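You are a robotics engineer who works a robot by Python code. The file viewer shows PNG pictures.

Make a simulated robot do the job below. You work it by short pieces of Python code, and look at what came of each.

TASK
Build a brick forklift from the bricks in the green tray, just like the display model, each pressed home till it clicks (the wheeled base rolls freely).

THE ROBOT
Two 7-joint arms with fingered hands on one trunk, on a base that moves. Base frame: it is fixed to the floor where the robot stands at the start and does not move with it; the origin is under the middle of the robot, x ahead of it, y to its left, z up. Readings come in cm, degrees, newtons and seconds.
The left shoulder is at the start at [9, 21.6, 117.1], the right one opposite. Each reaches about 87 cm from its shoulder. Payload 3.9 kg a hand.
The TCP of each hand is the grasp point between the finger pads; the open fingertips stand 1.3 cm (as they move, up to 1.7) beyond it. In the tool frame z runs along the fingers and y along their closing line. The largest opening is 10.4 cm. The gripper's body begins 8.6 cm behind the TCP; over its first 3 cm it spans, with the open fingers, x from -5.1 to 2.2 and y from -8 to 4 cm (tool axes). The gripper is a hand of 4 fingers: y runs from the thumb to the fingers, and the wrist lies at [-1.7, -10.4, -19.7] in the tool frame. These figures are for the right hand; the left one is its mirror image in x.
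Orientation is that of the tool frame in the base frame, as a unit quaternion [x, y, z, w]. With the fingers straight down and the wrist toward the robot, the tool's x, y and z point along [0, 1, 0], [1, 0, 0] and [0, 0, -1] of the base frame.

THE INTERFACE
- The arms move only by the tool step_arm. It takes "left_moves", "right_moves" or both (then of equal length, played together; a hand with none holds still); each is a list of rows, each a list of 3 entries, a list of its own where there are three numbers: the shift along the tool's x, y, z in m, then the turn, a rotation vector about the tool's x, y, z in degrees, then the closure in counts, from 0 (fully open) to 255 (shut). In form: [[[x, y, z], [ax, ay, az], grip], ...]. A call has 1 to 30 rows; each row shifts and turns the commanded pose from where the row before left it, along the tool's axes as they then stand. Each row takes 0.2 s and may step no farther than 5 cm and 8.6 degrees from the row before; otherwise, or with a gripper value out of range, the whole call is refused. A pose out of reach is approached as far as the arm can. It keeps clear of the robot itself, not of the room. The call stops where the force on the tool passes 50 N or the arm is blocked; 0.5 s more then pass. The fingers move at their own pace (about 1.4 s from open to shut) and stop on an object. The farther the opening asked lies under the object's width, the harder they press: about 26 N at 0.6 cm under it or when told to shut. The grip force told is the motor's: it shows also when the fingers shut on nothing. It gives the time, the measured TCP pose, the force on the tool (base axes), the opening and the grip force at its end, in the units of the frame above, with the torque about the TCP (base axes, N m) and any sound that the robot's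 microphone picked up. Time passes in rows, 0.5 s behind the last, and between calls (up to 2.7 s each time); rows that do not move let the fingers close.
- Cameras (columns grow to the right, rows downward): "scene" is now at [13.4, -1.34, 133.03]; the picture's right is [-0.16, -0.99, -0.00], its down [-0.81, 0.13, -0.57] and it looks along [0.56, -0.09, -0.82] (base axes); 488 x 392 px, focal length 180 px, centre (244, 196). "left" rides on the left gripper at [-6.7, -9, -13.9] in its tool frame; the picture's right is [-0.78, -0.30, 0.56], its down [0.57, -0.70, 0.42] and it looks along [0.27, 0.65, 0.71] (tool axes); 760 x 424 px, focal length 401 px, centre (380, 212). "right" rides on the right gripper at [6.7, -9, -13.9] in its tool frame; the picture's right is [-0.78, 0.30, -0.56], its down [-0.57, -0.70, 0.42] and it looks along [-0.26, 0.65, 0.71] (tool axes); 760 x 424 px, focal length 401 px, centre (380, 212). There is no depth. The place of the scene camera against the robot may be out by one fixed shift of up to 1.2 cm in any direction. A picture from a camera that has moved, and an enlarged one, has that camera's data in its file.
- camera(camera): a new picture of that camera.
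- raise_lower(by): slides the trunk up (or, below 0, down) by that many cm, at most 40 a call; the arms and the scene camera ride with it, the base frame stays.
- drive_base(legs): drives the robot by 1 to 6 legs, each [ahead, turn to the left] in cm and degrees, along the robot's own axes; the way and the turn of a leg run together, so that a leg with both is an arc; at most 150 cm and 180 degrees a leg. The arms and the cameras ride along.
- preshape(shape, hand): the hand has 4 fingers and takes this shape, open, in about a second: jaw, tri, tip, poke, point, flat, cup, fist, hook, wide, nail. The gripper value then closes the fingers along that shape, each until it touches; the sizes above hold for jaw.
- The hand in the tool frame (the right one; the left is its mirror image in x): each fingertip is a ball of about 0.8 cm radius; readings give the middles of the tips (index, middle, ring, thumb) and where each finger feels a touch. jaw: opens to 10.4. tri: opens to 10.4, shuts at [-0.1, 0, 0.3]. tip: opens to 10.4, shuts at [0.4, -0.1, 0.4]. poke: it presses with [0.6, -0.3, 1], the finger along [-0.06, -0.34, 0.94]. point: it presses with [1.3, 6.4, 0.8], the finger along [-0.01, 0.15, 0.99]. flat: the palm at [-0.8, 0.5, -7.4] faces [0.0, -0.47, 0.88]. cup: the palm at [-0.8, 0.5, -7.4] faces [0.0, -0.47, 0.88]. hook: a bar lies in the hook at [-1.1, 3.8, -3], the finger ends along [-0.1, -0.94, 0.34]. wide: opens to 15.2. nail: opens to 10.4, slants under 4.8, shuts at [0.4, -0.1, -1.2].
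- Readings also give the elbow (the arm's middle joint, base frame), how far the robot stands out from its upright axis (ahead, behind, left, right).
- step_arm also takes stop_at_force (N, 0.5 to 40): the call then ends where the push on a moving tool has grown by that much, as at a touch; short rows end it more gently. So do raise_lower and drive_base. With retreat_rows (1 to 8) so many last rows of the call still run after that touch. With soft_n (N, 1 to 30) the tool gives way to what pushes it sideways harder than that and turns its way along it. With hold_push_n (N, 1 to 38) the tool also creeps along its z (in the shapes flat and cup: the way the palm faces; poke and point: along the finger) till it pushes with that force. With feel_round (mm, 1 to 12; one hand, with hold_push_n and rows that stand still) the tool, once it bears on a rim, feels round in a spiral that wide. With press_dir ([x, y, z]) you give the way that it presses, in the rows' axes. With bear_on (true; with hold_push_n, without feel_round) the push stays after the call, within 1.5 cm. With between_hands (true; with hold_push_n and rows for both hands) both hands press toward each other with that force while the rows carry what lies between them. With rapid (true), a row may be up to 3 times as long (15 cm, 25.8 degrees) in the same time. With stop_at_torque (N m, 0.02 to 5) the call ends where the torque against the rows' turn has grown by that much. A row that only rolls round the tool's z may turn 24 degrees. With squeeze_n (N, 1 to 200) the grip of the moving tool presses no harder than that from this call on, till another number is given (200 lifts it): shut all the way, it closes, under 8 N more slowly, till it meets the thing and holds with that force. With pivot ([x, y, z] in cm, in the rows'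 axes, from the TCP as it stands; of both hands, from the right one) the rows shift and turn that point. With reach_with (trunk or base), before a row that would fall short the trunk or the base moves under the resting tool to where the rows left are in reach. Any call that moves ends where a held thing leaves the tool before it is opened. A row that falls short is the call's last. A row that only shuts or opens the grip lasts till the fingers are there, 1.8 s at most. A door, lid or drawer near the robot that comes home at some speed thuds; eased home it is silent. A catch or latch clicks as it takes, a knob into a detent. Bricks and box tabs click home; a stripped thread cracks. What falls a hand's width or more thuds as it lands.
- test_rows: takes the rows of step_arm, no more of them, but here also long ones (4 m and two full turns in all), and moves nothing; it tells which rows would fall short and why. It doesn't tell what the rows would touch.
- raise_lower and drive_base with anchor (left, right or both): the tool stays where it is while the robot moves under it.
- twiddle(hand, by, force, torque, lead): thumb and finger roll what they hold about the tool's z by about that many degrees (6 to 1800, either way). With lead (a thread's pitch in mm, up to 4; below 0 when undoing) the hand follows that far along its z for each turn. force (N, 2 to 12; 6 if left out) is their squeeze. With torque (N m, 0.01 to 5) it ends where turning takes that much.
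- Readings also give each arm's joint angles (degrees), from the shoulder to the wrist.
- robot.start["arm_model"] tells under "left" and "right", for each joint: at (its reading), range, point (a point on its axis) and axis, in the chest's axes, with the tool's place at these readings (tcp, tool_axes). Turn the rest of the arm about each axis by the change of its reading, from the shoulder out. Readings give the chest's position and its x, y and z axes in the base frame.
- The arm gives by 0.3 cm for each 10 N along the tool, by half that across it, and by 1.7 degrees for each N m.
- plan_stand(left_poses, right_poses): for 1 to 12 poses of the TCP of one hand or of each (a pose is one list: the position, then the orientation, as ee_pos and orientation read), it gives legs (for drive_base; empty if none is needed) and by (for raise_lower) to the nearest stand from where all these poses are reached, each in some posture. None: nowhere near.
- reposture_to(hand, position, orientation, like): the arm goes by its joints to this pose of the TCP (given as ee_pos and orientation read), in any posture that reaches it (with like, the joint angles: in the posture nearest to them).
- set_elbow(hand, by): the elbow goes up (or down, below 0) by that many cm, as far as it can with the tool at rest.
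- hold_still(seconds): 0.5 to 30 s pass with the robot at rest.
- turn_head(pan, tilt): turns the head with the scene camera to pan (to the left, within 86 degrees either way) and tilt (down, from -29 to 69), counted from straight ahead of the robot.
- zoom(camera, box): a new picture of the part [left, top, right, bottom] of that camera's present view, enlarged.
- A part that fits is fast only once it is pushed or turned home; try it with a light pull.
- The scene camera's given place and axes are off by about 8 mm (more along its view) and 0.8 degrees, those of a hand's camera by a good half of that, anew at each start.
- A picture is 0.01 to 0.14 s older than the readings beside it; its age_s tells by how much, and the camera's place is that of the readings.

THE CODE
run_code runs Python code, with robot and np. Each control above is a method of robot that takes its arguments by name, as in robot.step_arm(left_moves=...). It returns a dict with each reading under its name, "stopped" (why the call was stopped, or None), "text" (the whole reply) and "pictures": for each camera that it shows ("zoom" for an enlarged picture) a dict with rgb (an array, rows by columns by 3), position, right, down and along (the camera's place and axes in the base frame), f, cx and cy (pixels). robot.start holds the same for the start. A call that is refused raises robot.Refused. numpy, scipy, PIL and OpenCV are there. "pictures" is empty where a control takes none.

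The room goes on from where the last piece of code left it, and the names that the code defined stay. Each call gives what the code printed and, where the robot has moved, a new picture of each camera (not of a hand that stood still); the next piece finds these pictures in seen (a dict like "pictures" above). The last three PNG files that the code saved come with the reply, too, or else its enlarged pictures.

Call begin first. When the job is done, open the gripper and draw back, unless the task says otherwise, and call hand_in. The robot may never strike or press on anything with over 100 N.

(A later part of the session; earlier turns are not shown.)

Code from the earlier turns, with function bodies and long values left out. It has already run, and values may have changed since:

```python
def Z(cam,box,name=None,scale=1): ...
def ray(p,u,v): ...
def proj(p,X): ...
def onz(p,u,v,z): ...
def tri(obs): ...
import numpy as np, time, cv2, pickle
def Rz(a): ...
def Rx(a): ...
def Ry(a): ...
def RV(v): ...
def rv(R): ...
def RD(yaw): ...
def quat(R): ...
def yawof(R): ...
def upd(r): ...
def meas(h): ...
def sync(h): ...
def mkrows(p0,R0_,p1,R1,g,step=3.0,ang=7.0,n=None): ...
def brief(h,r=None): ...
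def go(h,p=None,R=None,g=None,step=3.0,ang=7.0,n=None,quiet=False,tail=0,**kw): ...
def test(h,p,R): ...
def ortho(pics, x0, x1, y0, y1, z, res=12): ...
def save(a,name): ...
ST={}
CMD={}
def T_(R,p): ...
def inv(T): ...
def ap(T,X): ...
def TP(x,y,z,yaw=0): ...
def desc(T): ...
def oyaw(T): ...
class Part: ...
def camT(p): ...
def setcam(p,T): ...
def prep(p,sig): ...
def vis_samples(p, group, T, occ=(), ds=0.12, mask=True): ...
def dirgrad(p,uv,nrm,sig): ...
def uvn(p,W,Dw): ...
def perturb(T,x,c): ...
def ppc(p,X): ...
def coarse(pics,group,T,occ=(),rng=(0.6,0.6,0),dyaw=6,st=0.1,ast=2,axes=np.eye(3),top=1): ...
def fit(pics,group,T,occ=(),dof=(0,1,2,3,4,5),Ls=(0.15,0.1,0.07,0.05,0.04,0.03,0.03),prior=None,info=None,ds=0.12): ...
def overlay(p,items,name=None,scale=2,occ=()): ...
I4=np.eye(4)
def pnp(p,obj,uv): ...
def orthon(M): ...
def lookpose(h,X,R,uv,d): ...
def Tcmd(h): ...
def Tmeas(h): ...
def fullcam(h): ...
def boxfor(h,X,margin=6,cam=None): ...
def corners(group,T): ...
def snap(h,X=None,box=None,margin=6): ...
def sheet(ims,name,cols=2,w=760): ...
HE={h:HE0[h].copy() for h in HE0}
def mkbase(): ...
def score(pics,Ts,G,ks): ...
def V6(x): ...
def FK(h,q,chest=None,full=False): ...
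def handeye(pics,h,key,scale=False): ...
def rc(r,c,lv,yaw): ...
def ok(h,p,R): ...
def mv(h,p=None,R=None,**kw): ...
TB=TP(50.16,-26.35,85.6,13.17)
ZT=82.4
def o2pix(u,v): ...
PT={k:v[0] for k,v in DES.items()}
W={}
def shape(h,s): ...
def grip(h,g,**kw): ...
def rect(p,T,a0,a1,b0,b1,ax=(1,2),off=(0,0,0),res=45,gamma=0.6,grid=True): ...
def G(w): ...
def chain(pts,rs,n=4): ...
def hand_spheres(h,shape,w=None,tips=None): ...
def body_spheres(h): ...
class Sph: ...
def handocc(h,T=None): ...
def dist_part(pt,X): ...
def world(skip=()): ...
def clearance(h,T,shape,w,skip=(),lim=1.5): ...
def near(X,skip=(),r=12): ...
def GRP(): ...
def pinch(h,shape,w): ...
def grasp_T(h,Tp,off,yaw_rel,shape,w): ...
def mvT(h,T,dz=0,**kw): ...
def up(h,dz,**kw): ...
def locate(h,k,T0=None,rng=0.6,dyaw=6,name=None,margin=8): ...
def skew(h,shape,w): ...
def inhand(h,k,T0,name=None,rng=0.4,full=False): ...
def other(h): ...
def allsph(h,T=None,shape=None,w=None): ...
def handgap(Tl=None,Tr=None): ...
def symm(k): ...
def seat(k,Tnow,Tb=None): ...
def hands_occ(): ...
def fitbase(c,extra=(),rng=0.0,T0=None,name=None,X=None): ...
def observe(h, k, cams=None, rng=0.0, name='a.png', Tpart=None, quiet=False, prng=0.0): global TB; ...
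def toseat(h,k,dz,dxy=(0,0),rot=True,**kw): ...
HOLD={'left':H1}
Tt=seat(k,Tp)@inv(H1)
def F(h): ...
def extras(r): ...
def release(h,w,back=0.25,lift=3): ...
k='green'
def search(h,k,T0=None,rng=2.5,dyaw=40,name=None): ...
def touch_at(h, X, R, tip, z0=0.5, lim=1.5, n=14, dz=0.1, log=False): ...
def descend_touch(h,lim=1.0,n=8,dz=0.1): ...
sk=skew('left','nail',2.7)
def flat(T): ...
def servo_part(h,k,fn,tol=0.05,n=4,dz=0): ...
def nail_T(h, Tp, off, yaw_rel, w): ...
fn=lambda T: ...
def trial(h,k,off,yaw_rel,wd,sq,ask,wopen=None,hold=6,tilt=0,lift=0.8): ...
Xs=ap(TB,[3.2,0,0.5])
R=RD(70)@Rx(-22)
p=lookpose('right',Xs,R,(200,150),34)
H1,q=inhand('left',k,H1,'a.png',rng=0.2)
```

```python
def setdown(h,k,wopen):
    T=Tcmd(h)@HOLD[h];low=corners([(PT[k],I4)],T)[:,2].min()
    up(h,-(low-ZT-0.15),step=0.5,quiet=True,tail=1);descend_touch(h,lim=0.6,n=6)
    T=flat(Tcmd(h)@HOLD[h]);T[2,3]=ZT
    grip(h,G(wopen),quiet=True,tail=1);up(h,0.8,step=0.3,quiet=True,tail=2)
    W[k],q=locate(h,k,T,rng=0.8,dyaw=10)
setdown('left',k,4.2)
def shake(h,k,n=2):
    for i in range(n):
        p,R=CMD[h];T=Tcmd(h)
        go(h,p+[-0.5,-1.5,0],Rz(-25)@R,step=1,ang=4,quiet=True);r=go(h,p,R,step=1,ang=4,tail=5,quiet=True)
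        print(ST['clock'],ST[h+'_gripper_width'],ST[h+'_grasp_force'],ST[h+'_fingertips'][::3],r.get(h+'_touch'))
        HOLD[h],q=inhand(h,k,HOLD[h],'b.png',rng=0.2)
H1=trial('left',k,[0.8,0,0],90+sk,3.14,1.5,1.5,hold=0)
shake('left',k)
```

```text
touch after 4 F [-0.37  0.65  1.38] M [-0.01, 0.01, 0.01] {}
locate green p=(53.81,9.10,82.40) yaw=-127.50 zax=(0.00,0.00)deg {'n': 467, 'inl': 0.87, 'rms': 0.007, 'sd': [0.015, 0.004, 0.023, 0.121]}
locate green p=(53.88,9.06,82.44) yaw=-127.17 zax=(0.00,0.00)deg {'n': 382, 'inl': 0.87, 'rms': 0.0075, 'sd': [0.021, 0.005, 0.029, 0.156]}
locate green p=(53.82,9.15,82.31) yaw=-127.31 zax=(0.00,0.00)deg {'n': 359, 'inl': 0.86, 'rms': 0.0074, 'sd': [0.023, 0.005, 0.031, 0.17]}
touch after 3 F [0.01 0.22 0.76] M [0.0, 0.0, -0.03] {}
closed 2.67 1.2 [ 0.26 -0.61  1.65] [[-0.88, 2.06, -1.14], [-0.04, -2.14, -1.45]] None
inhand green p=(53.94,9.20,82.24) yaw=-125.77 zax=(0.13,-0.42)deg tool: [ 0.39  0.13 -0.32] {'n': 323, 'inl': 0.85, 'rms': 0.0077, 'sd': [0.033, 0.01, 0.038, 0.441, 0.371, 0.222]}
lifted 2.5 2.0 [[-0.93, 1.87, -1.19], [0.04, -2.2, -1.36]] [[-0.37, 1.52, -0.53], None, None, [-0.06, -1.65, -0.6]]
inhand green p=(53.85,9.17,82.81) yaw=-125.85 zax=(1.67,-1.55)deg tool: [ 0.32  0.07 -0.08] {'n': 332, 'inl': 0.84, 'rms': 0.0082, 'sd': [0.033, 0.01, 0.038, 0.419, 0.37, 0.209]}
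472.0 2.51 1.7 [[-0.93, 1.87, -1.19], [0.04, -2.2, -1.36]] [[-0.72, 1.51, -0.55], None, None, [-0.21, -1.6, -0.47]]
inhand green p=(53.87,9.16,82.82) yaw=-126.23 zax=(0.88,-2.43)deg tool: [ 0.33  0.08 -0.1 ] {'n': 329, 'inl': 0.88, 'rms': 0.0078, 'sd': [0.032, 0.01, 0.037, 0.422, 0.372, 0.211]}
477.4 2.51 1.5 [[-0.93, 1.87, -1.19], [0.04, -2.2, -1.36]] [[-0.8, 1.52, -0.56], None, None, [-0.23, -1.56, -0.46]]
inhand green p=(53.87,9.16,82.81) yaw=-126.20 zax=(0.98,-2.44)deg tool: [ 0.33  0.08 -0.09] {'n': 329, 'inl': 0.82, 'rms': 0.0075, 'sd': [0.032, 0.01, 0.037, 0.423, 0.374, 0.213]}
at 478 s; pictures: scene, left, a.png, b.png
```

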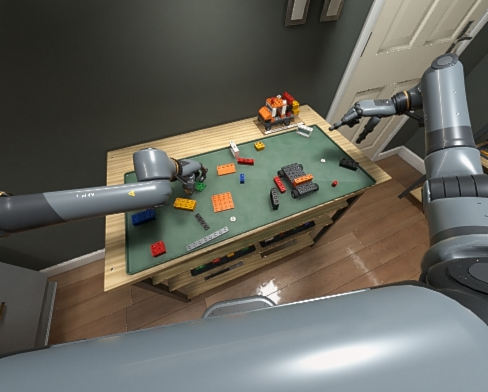

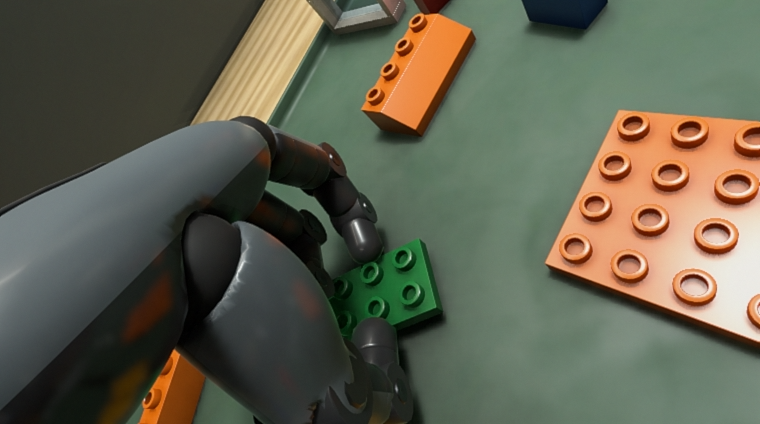

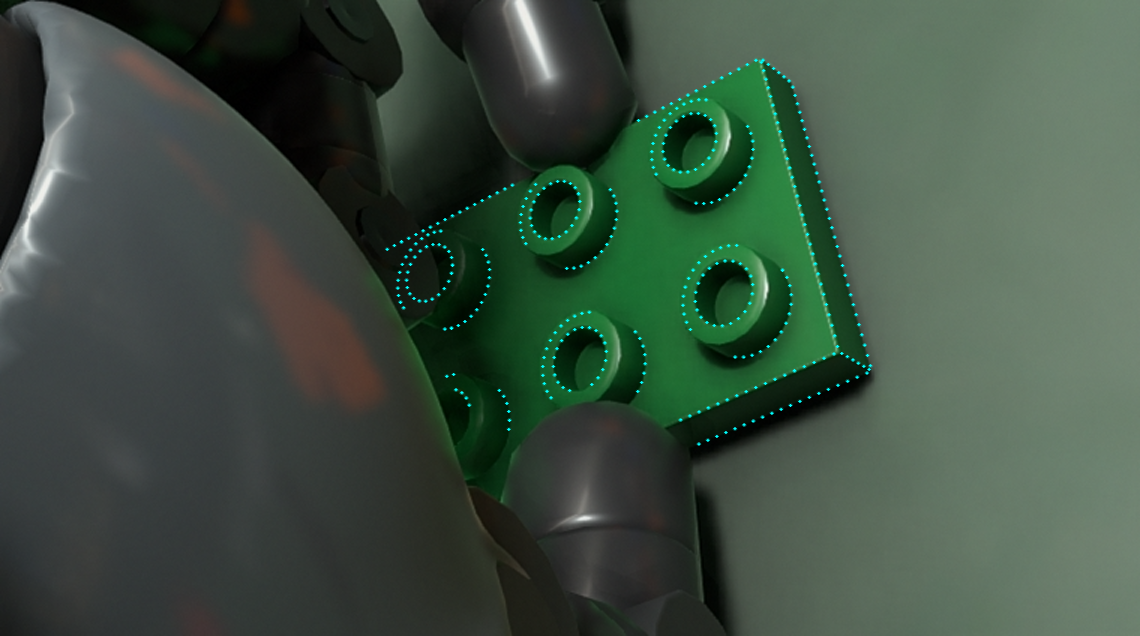

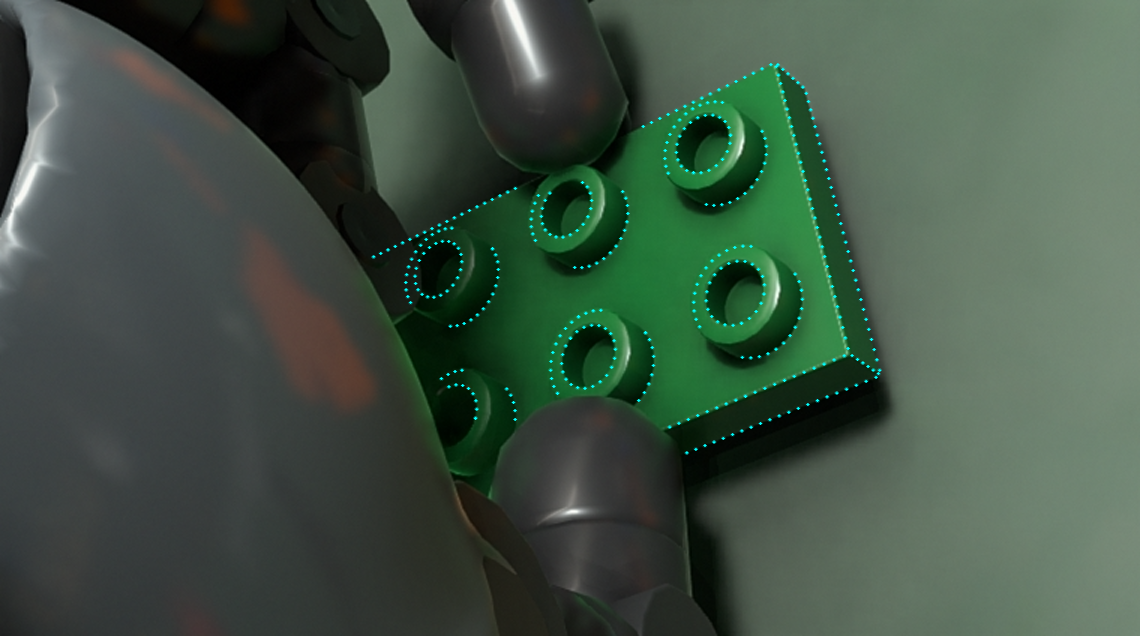

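```python
exec(open('lib1.py').read().split('def go(')[0].split('def brief')[0][-0:] and '')
def check_hold(h,k,rng=0.2,name=None):
    g=[(PT[k],I4)];T=Tcmd(h)@HOLD[h]
    q=snap(h,corners(g,T),margin=10);oc=[handocc(h)];rd=PT[k].kind=='round'
    T=coarse([q],g,T,oc,rng=(rng,rng,rng),dyaw=0 if rd else 2,st=0.1)
    inf={};T=fit([q],g,T,oc,Ls=(0.25,0.2,0.15,0.1,0.1,0.07,0.05,0.04,0.03,0.03),info=inf,prior=(0.5,10) if not rd else (0.5,0.5,0.5,10,10,0.01))
    H=inv(Tcmd(h))@T;dd=inv(HOLD[h])@H
    print('hold',k,'tool',H[:3,3],'zax',np.degrees(H[:2,2]).round(1),'slip',dd[:3,3],rv(dd[:3,:3]).round(1),'inl',inf['inl'],'w',ST[h+'_gripper_width'])
    if name or inf['inl']<0.5: overlay(q,[(g,T)],name or 'a.png',scale=1.5,occ=oc)
    if inf['inl']<0.5 or np.linalg.norm(dd[:3,3])>0.5: raise RuntimeError('hold lost?')
    HOLD[h]=H;return H
def carry(h,k,p,R=None,step=1.2,ang=4,check=True,tail=1):
    R=CMD[h][1] if R is None else R
    if not ok(h,p,R): raise RuntimeError('unreachable')
    for i in range(5):
        r=go(h,p,R,step=step,ang=ang,quiet=True,tail=tail)
        if r['stopped'] and 'held thing' not in r['stopped']: raise RuntimeError('stopped')
        if check or r['stopped']: check_hold(h,k)
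        if not r['stopped']: return
carry('left',k,[54,7,85.4],RD(-67))
Tt=seat(k,Tcmd('left')@HOLD['left'])@inv(HOLD['left']);print(desc(Tt),yawof(Tt[:3,:3]),handgap(Tl=Tt),clearance('left',Tt,'nail',2.5,skip=(k,)))
carry('left',k,[55,-13,85.8])
carry('left',k,[54,-15,87.0],check=False)
carry('left',k,Tt[:3,3]+[0,0,1.3],Tt[:3,:3],tail=2)
d,a=observe('left',k,['left','right'],rng=0.4)
```

```text
hold green tool [0.43 0.05 0.04] zax [-4.7  6.8] slip [-0.09 -0.05 -0.13] [-5.2  2.2  0.9] inl 0.17 w 2.37
Traceback (most recent call last):
  File "code53", line 21, in <module>
    carry('left',k,[54,7,85.4],RD(-67))
    ~~~~~^^^^^^^^^^^^^^^^^^^^^^^^^^^^^^
  File "code53", line 19, in carry
    if check or r['stopped']: check_hold(h,k)
                              ~~~~~~~~~~^^^^^
  File "code53", line 11, in check_hold
    if inf['inl']<0.5 or np.linalg.norm(dd[:3,3])>0.5: raise RuntimeError('hold lost?')
                                                       ^^^^^^^^^^^^^^^^^^^^^^^^^^^^^^^^
RuntimeError: hold lost?
at 483 s; pictures: scene, left, a.png
```

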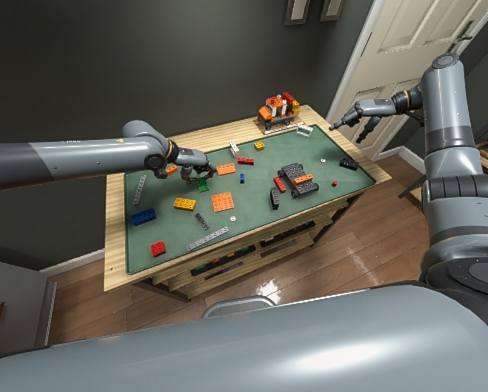

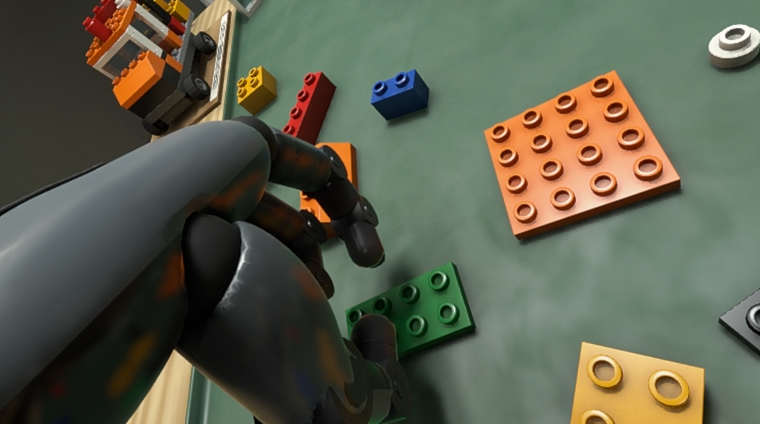

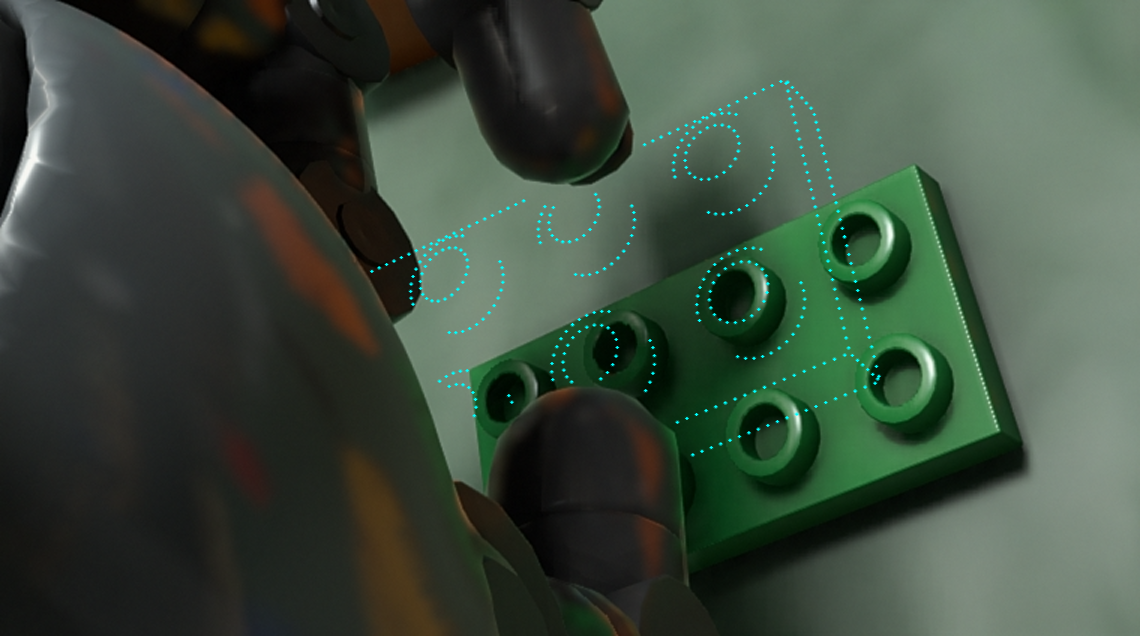

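```python
print(ST['left_gripper_width']);r=upd(robot.hold_still(seconds=2));print(ST['left_gripper_width'],ST['left_grasp_force'])
up('left',4,quiet=True,g=G(2.2))
W[k]=search('left',k,TP(53.5,7,ZT,-160),rng=2,dyaw=24)
mv('left',[54,4,104],RD(-67),quiet=True)
Xh=np.array([57,-2,107.])
RL=RD(-80)@Rx(-70);print(RL,ok('left',Xh,RL))
R=RD(66)@Rx(-45);p=lookpose('right',Xh,R,(250,70),26);print(p,ap(T_(R,p),HE['right'][:3,3]),handgap(T_(RL,Xh),T_(R,p)),ok('right',p,R))
```

```text
2.37
1.65 0.0
locate green p=(54.44,7.05,82.34) yaw=-166.32 zax=(0.00,0.00)deg {'n': 456, 'inl': 0.92, 'rms': 0.0094, 'sd': [0.014, 0.008, 0.033, 0.108]}
[[ 0.98  0.06  0.16]
 [ 0.17 -0.34 -0.93]
 [ 0.    0.94 -0.34]] True
[ 63.28 -14.96 101.91] [ 50.6  -27.17 105.86] 10.6 True
at 491 s; pictures: scene, left, 522_zoom.png, 523_zoom.png
```

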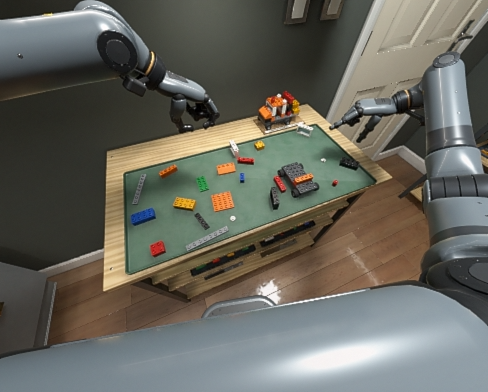

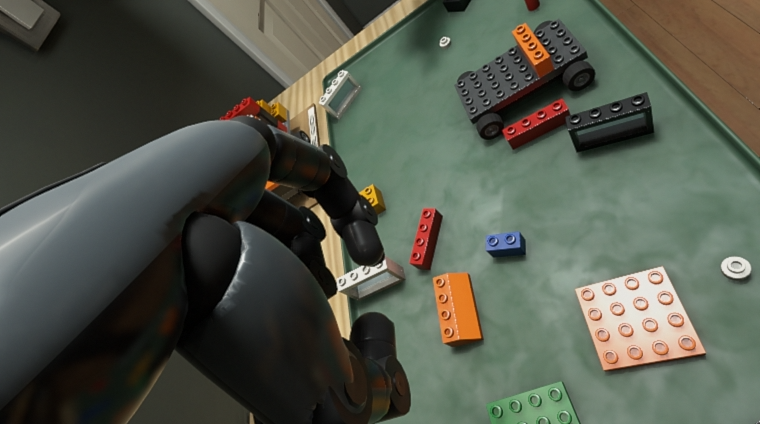

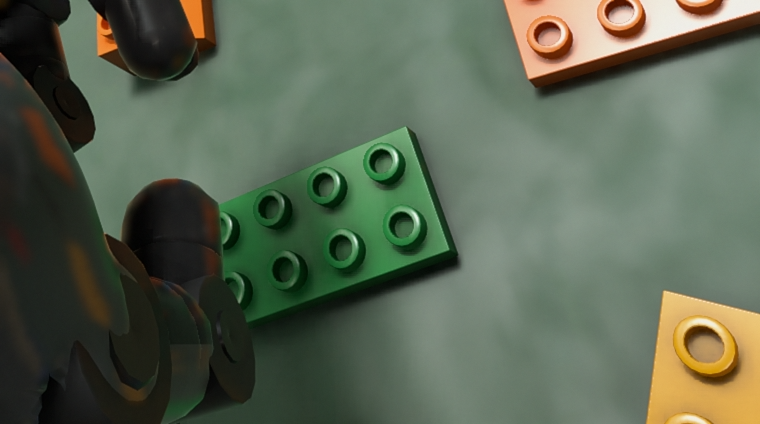

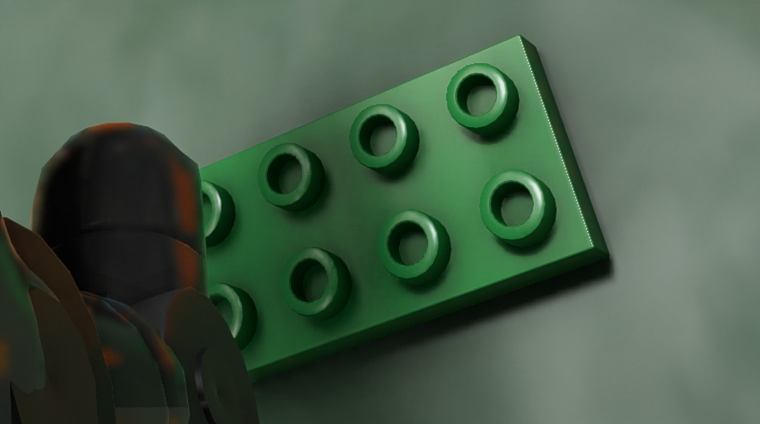

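```python
mv('right',p,R,quiet=True)
mv('left',Xh,RD(-100)@Rx(-75),quiet=True,tail=2)
ims=[]
for w in (2.1,0.6):
    grip('left',G(w),quiet=True,tail=3);print(ST['left_gripper_width'],ST['left_fingertips'])
    q=snap('right',ap(Tcmd('left'),[[-2,-3,-0.4],[2,3,-0.4],[2,-3,-0.4],[-2,3,-0.4]]));o=rect(q,Tcmd('left'),-4,4,-2.5,2,ax=(1,0),off=(0,0,-0.35),res=100,gamma=0.45)
    for t in ST['left_fingertips'][::3]: cv2.circle(o,(int((4+t[1])*100),int((t[0]+2.5)*100)),80,(0,255,255),1)
    ims.append(o)
print(ap(inv(Tcmd('left')),q['position']))
sheet(ims,'a.png',cols=2,w=800)
```

```text
2.13 [[-0.88, 1.71, -1.2], [1.14, -0.32, -4.46], [3.04, -0.69, -5.36], [-0.07, -1.9, -1.29]]
0.73 [[-0.75, 0.98, -1.18], [1.13, -0.33, -4.56], [3.04, -0.69, -5.36], [0.0, -1.27, -1.31]]
[-1.93  5.6  25.32]
at 503 s; pictures: scene, right, left, a.png
```

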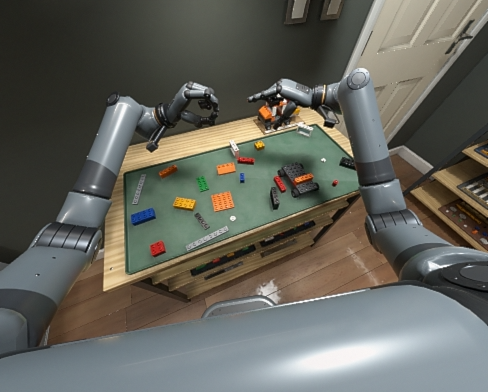

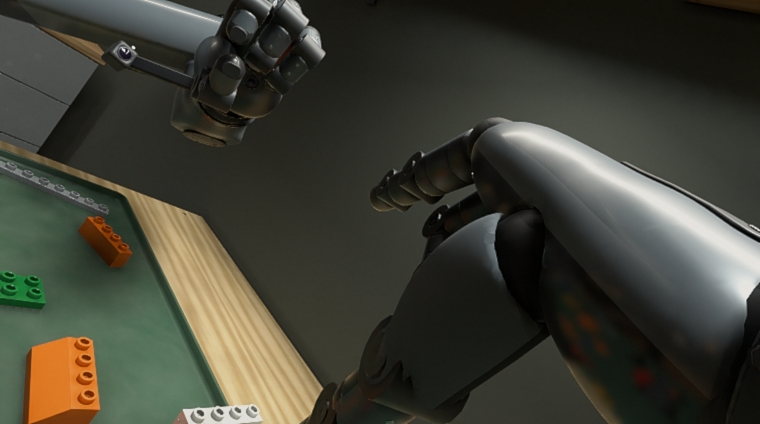

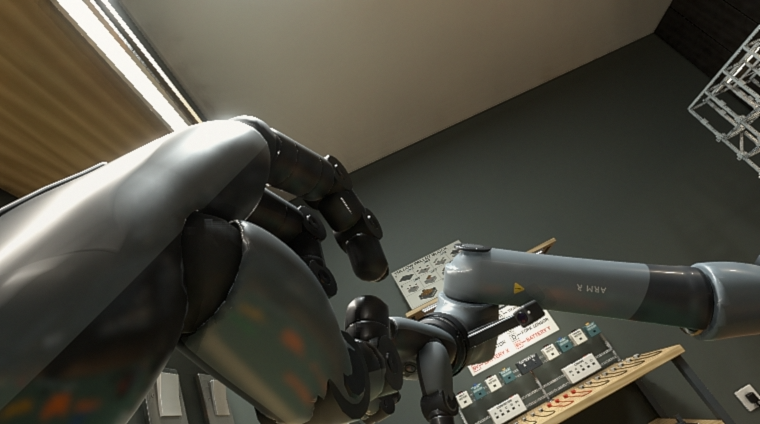

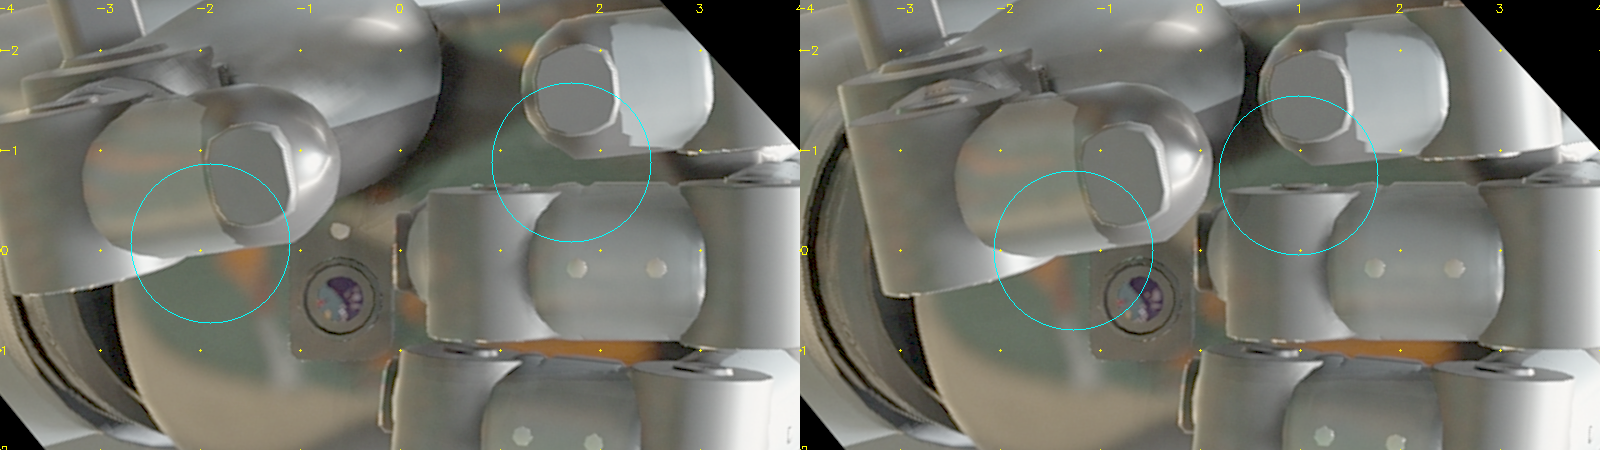

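```python
brief('left');brief('right')
mv('right',[59.45,-43.68,94.18],RD(70)@Rx(-22),tail=3)
mv('left',[54,6,100],RD(-67),tail=3)
mv('left',[54,6,90],RD(-67),tail=3)
H1=trial('left',k,[0.8,0,0.70],90+10,2.56,2.5,1.5,wopen=3.3,hold=0)
shake('left',k)
```

```text
left t=502.6 p=[ 56.84  -2.02 107.14] yaw=-100.2 err=[-0.16 -0.02  0.14] rerr=[ 0.08 -0.09  0.09] F=[0.1, -0.3, -0.1] M=[-0.01, 0.0, -0.03] w=0.73 gf=0.0
right t=502.6 p=[ 63.8  -15.56 101.76] yaw=66.1 err=[ 0.52 -0.6  -0.15] rerr=[-0.16 -0.02 -0.02] F=[-1.2, 1.0, 0.1] M=[0.0, 0.02, 0.0] w=9.64 gf=0.1
right t=507.9 p=[ 59.64 -44.2   94.13] yaw=70.1 err=[ 0.19 -0.52 -0.05] rerr=[ 0.06 -0.35 -0.  ] F=[0.7, 0.0, 1.0] M=[0.0, 0.02, 0.01] w=9.64 gf=0.0 {'left_mean force': [0.28, 0.22, -0.28], 'right_mean force': [0.1, -0.51, -0.24], "right joints allow a turn about the tool's z of": [240.0, -20.0]}
left t=511.4 p=[ 54.13   6.12 100.18] yaw=-67.2 err=[0.13 0.12 0.18] rerr=[ 0.25 -0.07 -0.16] F=[-0.5, 0.5, -0.3] M=[0.01, -0.02, -0.02] w=0.73 gf=0.0 {'left_mean force': [-0.3, -0.25, -0.14], 'right_mean force': [-0.17, -0.08, 0.1], "left joints allow a turn about the tool's z of": [170.0, -200.0]}
left t=513.2 p=[53.97  6.09 90.15] yaw=-67.2 err=[-0.03  0.09  0.15] rerr=[ 0.11  0.02 -0.16] F=[0.1, 1.3, -0.7] M=[0.02, -0.01, 0.03] w=0.73 gf=0.0 {'left_mean force': [-0.06, 0.13, 0.03], 'right_mean force': [-0.01, 0.15, 0.09], "left joints allow a turn about the tool's z of": [170.0, -160.0]}
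locate green p=(54.12,6.87,82.37) yaw=-166.52 zax=(0.00,0.00)deg {'n': 416, 'inl': 0.78, 'rms': 0.0083, 'sd': [0.015, 0.012, 0.029, 0.146]}
locate green p=(54.22,7.00,82.36) yaw=-166.24 zax=(0.00,0.00)deg {'n': 355, 'inl': 0.83, 'rms': 0.008, 'sd': [0.018, 0.014, 0.032, 0.178]}
closed 1.81 2.0 [-0.61  0.19  2.25] [[-0.9, 1.46, -1.26], [-0.1, -1.86, -1.32]] None
inhand green p=(54.20,7.09,82.26) yaw=-165.66 zax=(-0.28,-0.34)deg tool: [ 0.33 -0.05  0.42] {'n': 304, 'inl': 0.83, 'rms': 0.0086, 'sd': [0.027, 0.023, 0.044, 0.519, 0.425, 0.236]}
left t=526.2 p=[54.08  6.93 83.08] yaw=-66.3 err=[ 0.16  0.02 -0.4 ] rerr=[-0.14  0.09 -0.11] F=[0.0, -0.7, 0.0] M=[0.0, -0.03, 0.03] w=1.68 gf=0.0 STOP:stopped in row 4 (left hand): the held thing left the tool; the commanded pose is now the measured one {"left joints allow a turn about the tool's z of": [170.0, -160.0], 'stopped in row 4 (left hand)': 'the held thing left the tool; the commanded pose is now the measured one'}
lifted 1.68 0.0 [[-0.9, 1.46, -1.26], [-0.06, -1.65, -1.46]] None
inhand green p=(54.23,7.13,82.31) yaw=-165.62 zax=(0.04,-0.20)deg tool: [ 0.22 -0.12  0.77] {'n': 330, 'inl': 0.84, 'rms': 0.008, 'sd': [0.025, 0.02, 0.04, 0.461, 0.343, 0.192]}
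532.0 1.68 0.1 [[-0.9, 1.46, -1.26], [-0.06, -1.65, -1.46]] None
inhand green p=(54.26,7.18,82.23) yaw=-165.35 zax=(-0.05,-0.17)deg tool: [ 0.27 -0.16  0.85] {'n': 332, 'inl': 0.84, 'rms': 0.008, 'sd': [0.024, 0.019, 0.039, 0.461, 0.352, 0.193]}
537.7 1.68 0.0 [[-0.9, 1.46, -1.26], [-0.06, -1.65, -1.46]] None
inhand green p=(54.25,7.15,82.25) yaw=-165.36 zax=(0.05,-0.17)deg tool: [ 0.25 -0.14  0.83] {'n': 334, 'inl': 0.84, 'rms': 0.0081, 'sd': [0.024, 0.019, 0.039, 0.458, 0.35, 0.187]}
at 538 s; pictures: scene, right, left, a.png, b.png
```

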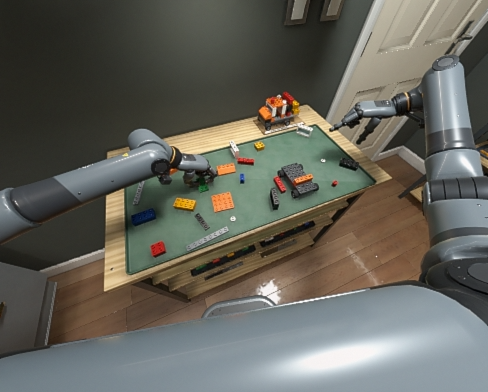

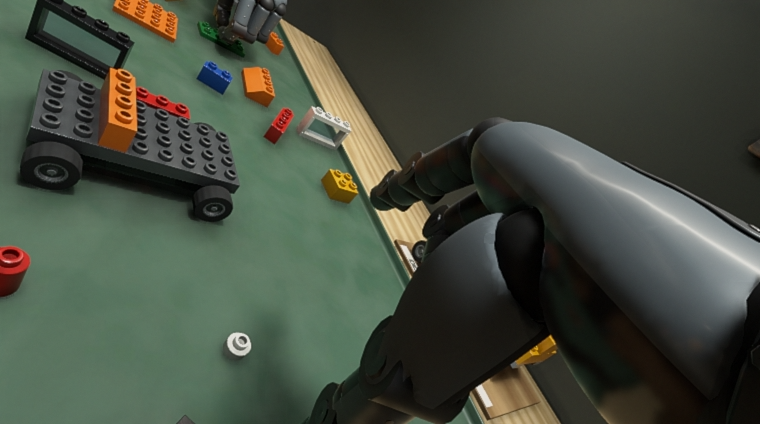

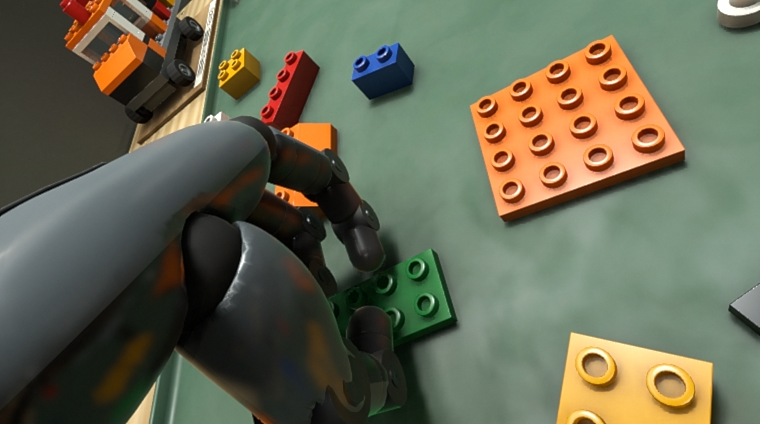

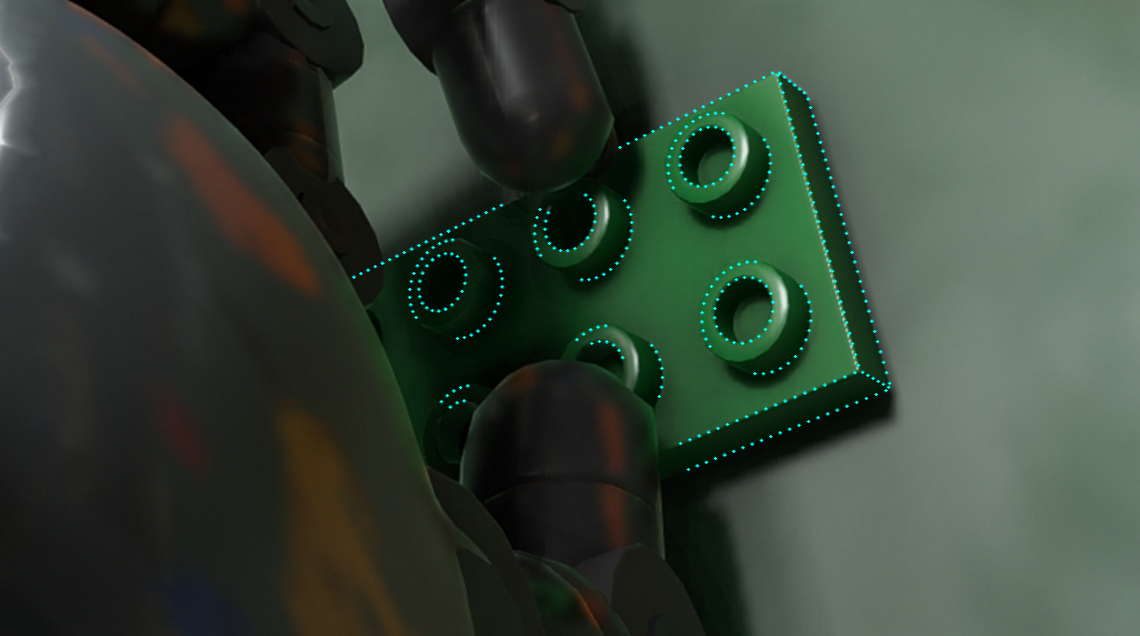

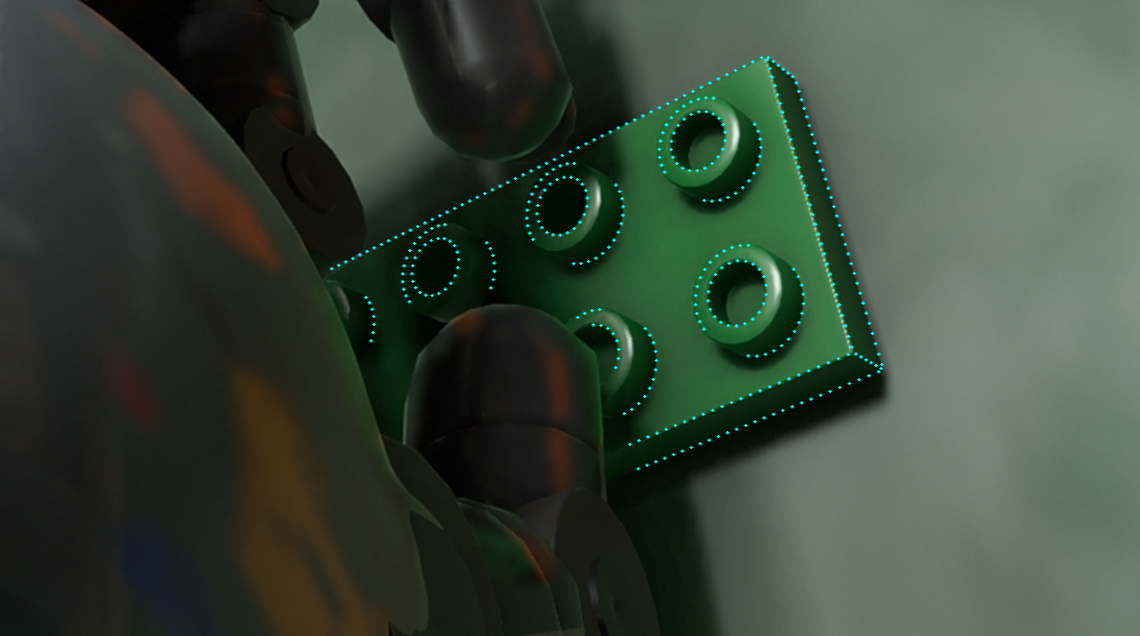

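```python
def resync(h,n=3):
    E=[];Rr=[]
    for i in range(n):
        go(h,CMD[h][0]+[0,0,0.4*(-1)**i],tail=2,quiet=True);p,R=meas(h);E.append(p-CMD[h][0]);Rr.append(rv(R@CMD[h][1].T))
    e=np.mean(E,0);a=np.mean(Rr,0);CMD[h]=(CMD[h][0]+e,RV(a)@CMD[h][1]);print('resync',h,e,a)
W[k]=flat(Tcmd('left')@HOLD['left'])
up('left',6,quiet=True);resync('left');resync('right')
shape('left','tip')
k2='yel24';Tg=grasp_T('left',W[k2],[0,0,1.5],90+skew('left','tip',3.14),'tip',3.14);print(yawof(Tg[:3,:3]),clearance('left',Tg,'tip',4.4))
mvT('left',Tg,4,g=G(4.4),quiet=True,tail=2)
W[k2],q=locate('left',k2)
Tg=grasp_T('left',W[k2],[0,0,1.65],90+skew('left','tip',3.14),'tip',3.14)
mvT('left',Tg,0,step=0.8,quiet=True,tail=2)
H=inv(Tcmd('left'))@W[k2]
for sq in (1.5,3):
    r=grip('left',255,squeeze_n=sq,tail=6,quiet=True);print(sq,ST['left_gripper_width'],ST['left_grasp_force'],F('left'),ST['left_fingertips'][::3],r.get('left_touch'))
    H,q=inhand('left',k2,H,'a.png',rng=0.3)
for i in range(6):
    r=up('left',-0.1,tail=3,quiet=True);print(i,F('left'),ST['left_gripper_width'],ST['left_grasp_force'],ST['left_fingertips'][::3],r.get('left_touch'))
H,q=inhand('left',k2,H,'b.png',rng=0.3)
```

```text
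resync left [-0.06  0.03  0.08] [-0.07 -0.25  0.11]
resync right [ 0.22 -0.39 -0.06] [-0.13 -0.34 -0.09]
-7.863492551181168 {'yel24': 0.59, 'tray': 0.67}
locate yel24 p=(46.09,12.77,82.24) yaw=-108.79 zax=(0.00,0.00)deg {'n': 510, 'inl': 0.93, 'rms': 0.0084, 'sd': [0.013, 0.007, 0.025, 0.096]}
1.5 1.24 1.6 [-0.19 -1.37  3.35] [[-0.75, 1.57, 0.53], [0.2, -2.11, 0.45]] None
inhand yel24 p=(45.93,12.80,82.12) yaw=-113.11 zax=(-0.06,-0.53)deg tool: [-0.45 -0.21  2.12] {'n': 452, 'inl': 0.84, 'rms': 0.0079, 'sd': [0.017, 0.01, 0.024, 0.226, 0.238, 0.14]}
3 1.44 2.9 [ 0.15 -3.04  3.6 ] [[-0.75, 1.57, 0.53], [0.15, -2.08, 0.27]] None
inhand yel24 p=(45.85,12.68,82.26) yaw=-113.88 zax=(1.04,-0.93)deg tool: [-0.57 -0.27  1.98] {'n': 456, 'inl': 0.9, 'rms': 0.0081, 'sd': [0.016, 0.01, 0.023, 0.219, 0.23, 0.13]}
0 [ 0.06 -2.93  3.79] 1.44 2.5 [[-0.75, 1.57, 0.53], [0.15, -2.08, 0.27]] None
1 [ 0.11 -3.08  3.31] 1.44 2.4 [[-0.75, 1.57, 0.53], [0.15, -2.08, 0.27]] None
2 [ 0.54 -2.73  3.83] 1.44 3.0 [[-0.75, 1.57, 0.53], [0.15, -2.08, 0.27]] None
3 [ 0.18 -3.07  3.9 ] 1.44 2.9 [[-0.75, 1.57, 0.53], [0.15, -2.08, 0.27]] None
4 [ 0.01 -2.5   4.32] 1.44 3.1 [[-0.75, 1.57, 0.53], [0.15, -2.08, 0.27]] None
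5 [-0.19 -3.22  4.9 ] 1.44 3.3 [[-0.75, 1.57, 0.53], [0.15, -2.08, 0.27]] None
inhand yel24 p=(45.80,12.57,82.09) yaw=-113.69 zax=(0.80,-0.79)deg tool: [-0.68 -0.3   1.55] {'n': 461, 'inl': 0.88, 'rms': 0.0081, 'sd': [0.017, 0.01, 0.022, 0.221, 0.232, 0.136]}
at 565 s; pictures: scene, right, left, a.png, b.png
```

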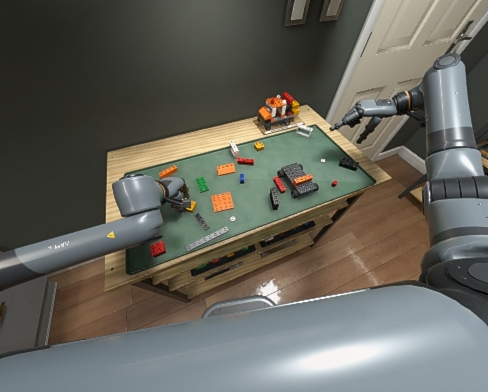

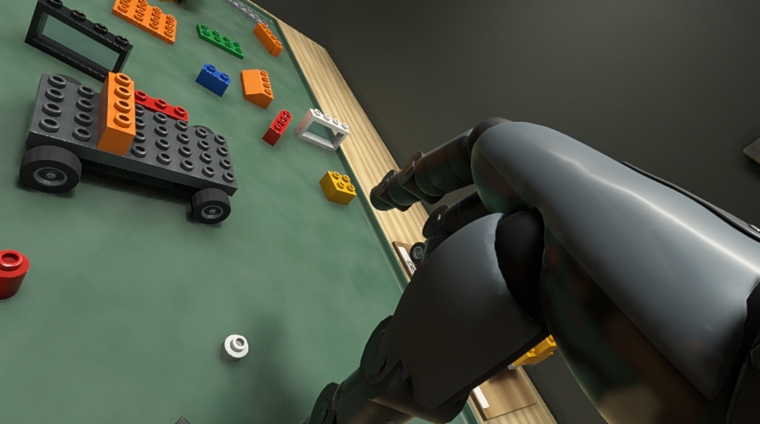

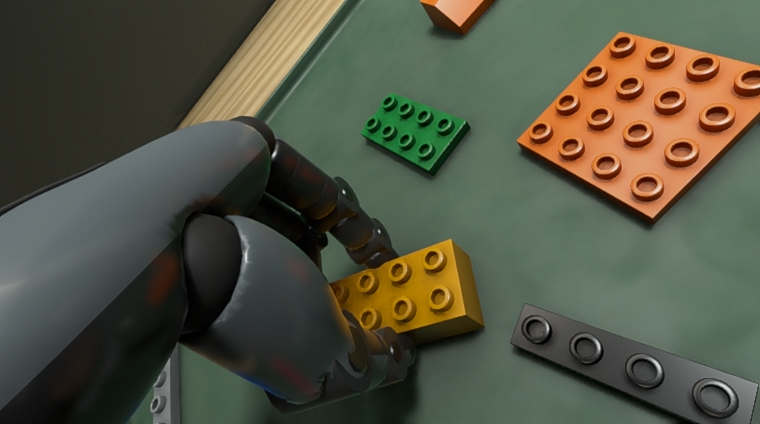

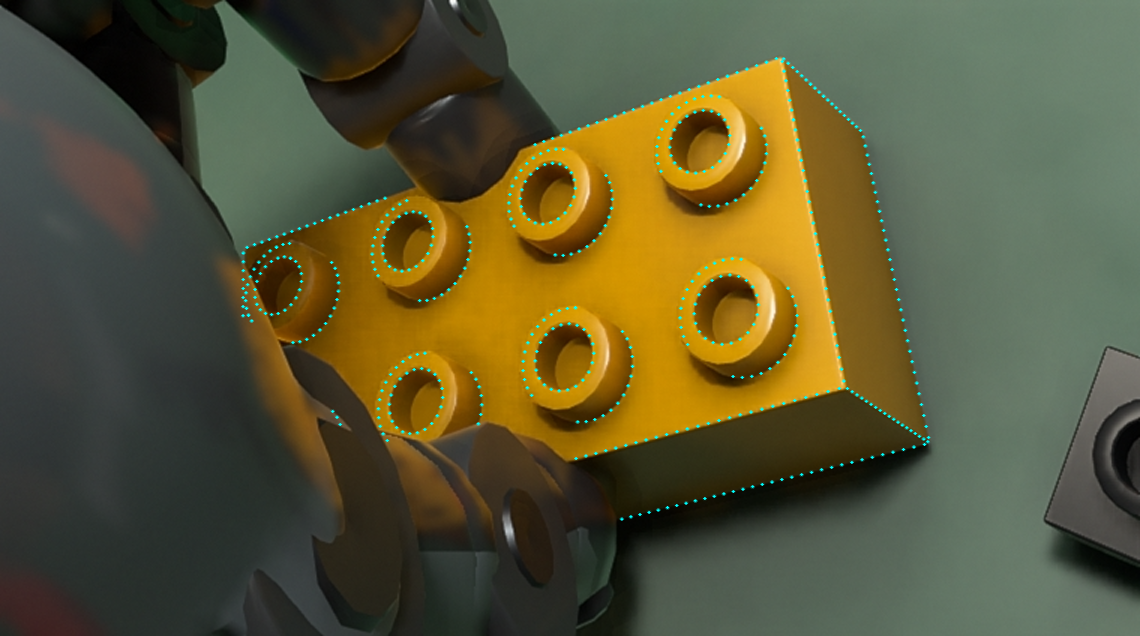

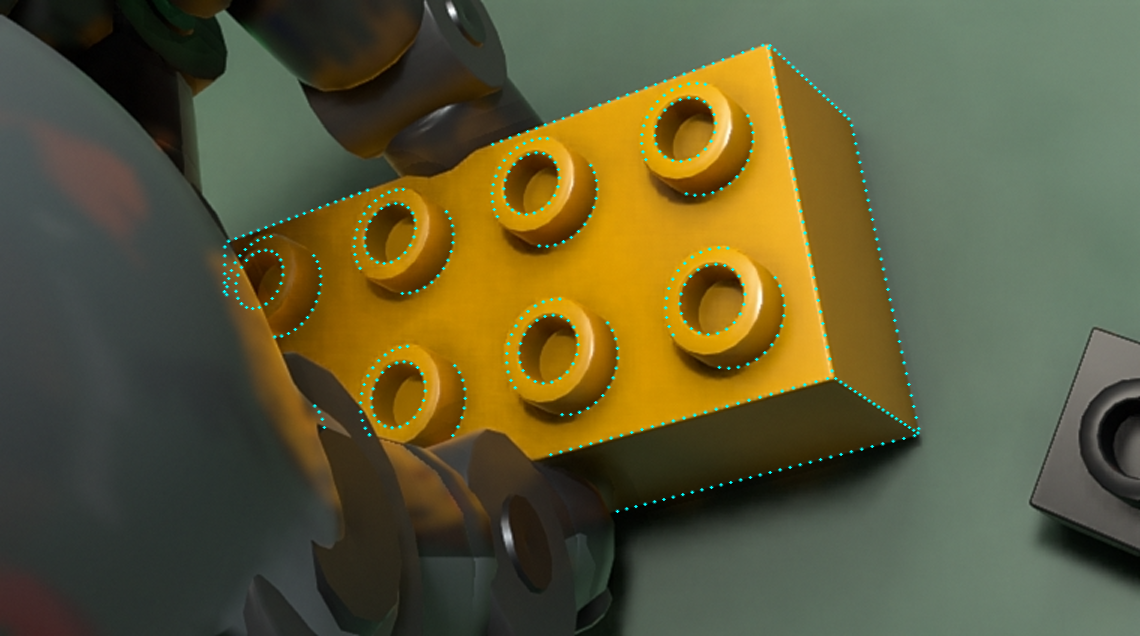

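```python
grip('left',G(4.4),quiet=True,tail=2);up('left',0.5,quiet=True,tail=2)
W[k2],q=locate('left',k2,flat(Tcmd('left')@TP(0,0,0.5)@H),rng=0.4)
Tg=grasp_T('left',W[k2],[0,0,1.25],90+skew('left','tip',2.4),'tip',3.14)
mvT('left',Tg,0,step=0.8,quiet=True,tail=2)
H=inv(Tcmd('left'))@W[k2]
for w in (3.4,3.0,2.65,2.3,1.95):
    r=grip('left',G(w),squeeze_n=12,tail=4,quiet=True)
    H,q=inhand('left',k2,H,None,rng=0.2)
    t=ap(inv(H),ST['left_fingertips'][::3])
    tc=[None if x is None else ap(inv(H),x).round(2).tolist() for x in r.get('left_touch',[])]
    print('ask',w,'w',ST['left_gripper_width'],'gf',ST['left_grasp_force'],F('left'),'tips in part',t.round(2).tolist(),tc)
```

```text
locate yel24 p=(45.81,12.48,82.23) yaw=-113.88 zax=(0.00,0.00)deg {'n': 517, 'inl': 0.89, 'rms': 0.0085, 'sd': [0.014, 0.007, 0.023, 0.103]}
inhand yel24 p=(45.84,12.48,82.20) yaw=-113.89 zax=(-0.33,-0.28)deg tool: [-0.44 -0.01  1.63] {'n': 465, 'inl': 0.86, 'rms': 0.0071, 'sd': [0.018, 0.009, 0.023, 0.222, 0.234, 0.143]}
ask 3.4 w 3.49 gf 0.1 [-0.09 -0.24  0.16] tips in part [[-0.1, 2.5, 1.18], [0.11, -2.59, 1.42]] []
inhand yel24 p=(45.89,12.47,82.14) yaw=-114.48 zax=(-0.23,-0.34)deg tool: [-0.44  0.04  1.69] {'n': 466, 'inl': 0.87, 'rms': 0.0083, 'sd': [0.018, 0.009, 0.023, 0.222, 0.237, 0.144]}
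ask 3.0 w 2.98 gf 0.9 [-0.26 -0.94  2.42] tips in part [[-0.04, 2.14, 1.27], [0.07, -2.43, 1.37]] []
inhand yel24 p=(45.91,12.48,82.06) yaw=-115.49 zax=(-0.20,-0.37)deg tool: [-0.43  0.05  1.76] {'n': 457, 'inl': 0.86, 'rms': 0.008, 'sd': [0.018, 0.009, 0.024, 0.227, 0.24, 0.146]}
ask 2.65 w 2.49 gf 1.1 [ 0.05 -1.51  3.17] tips in part [[0.02, 1.98, 1.33], [-0.04, -2.22, 1.47]] []
inhand yel24 p=(45.87,12.50,81.96) yaw=-116.89 zax=(-0.10,-0.43)deg tool: [-0.42  0.01  1.87] {'n': 450, 'inl': 0.86, 'rms': 0.0083, 'sd': [0.019, 0.01, 0.025, 0.232, 0.242, 0.148]}
ask 2.3 w 2.25 gf 2.5 [-0.09 -2.3   3.95] tips in part [[-0.16, 1.95, 1.56], [0.02, -2.08, 1.47]] [[-0.09, 1.53, 1.44], None, None, [0.05, -1.58, 1.61]]
inhand yel24 p=(45.81,12.42,82.02) yaw=-116.81 zax=(-0.13,-0.44)deg tool: [-0.51 -0.03  1.81] {'n': 456, 'inl': 0.88, 'rms': 0.0076, 'sd': [0.018, 0.009, 0.023, 0.224, 0.234, 0.138]}
ask 1.95 w 2.03 gf 1.7 [ 0.16 -2.57  3.85] tips in part [[-0.26, 1.98, 1.5], [-0.08, -2.05, 1.41]] []
at 582 s; pictures: scene, left, 599_zoom.png, 601_zoom.png, 603_zoom.png
```

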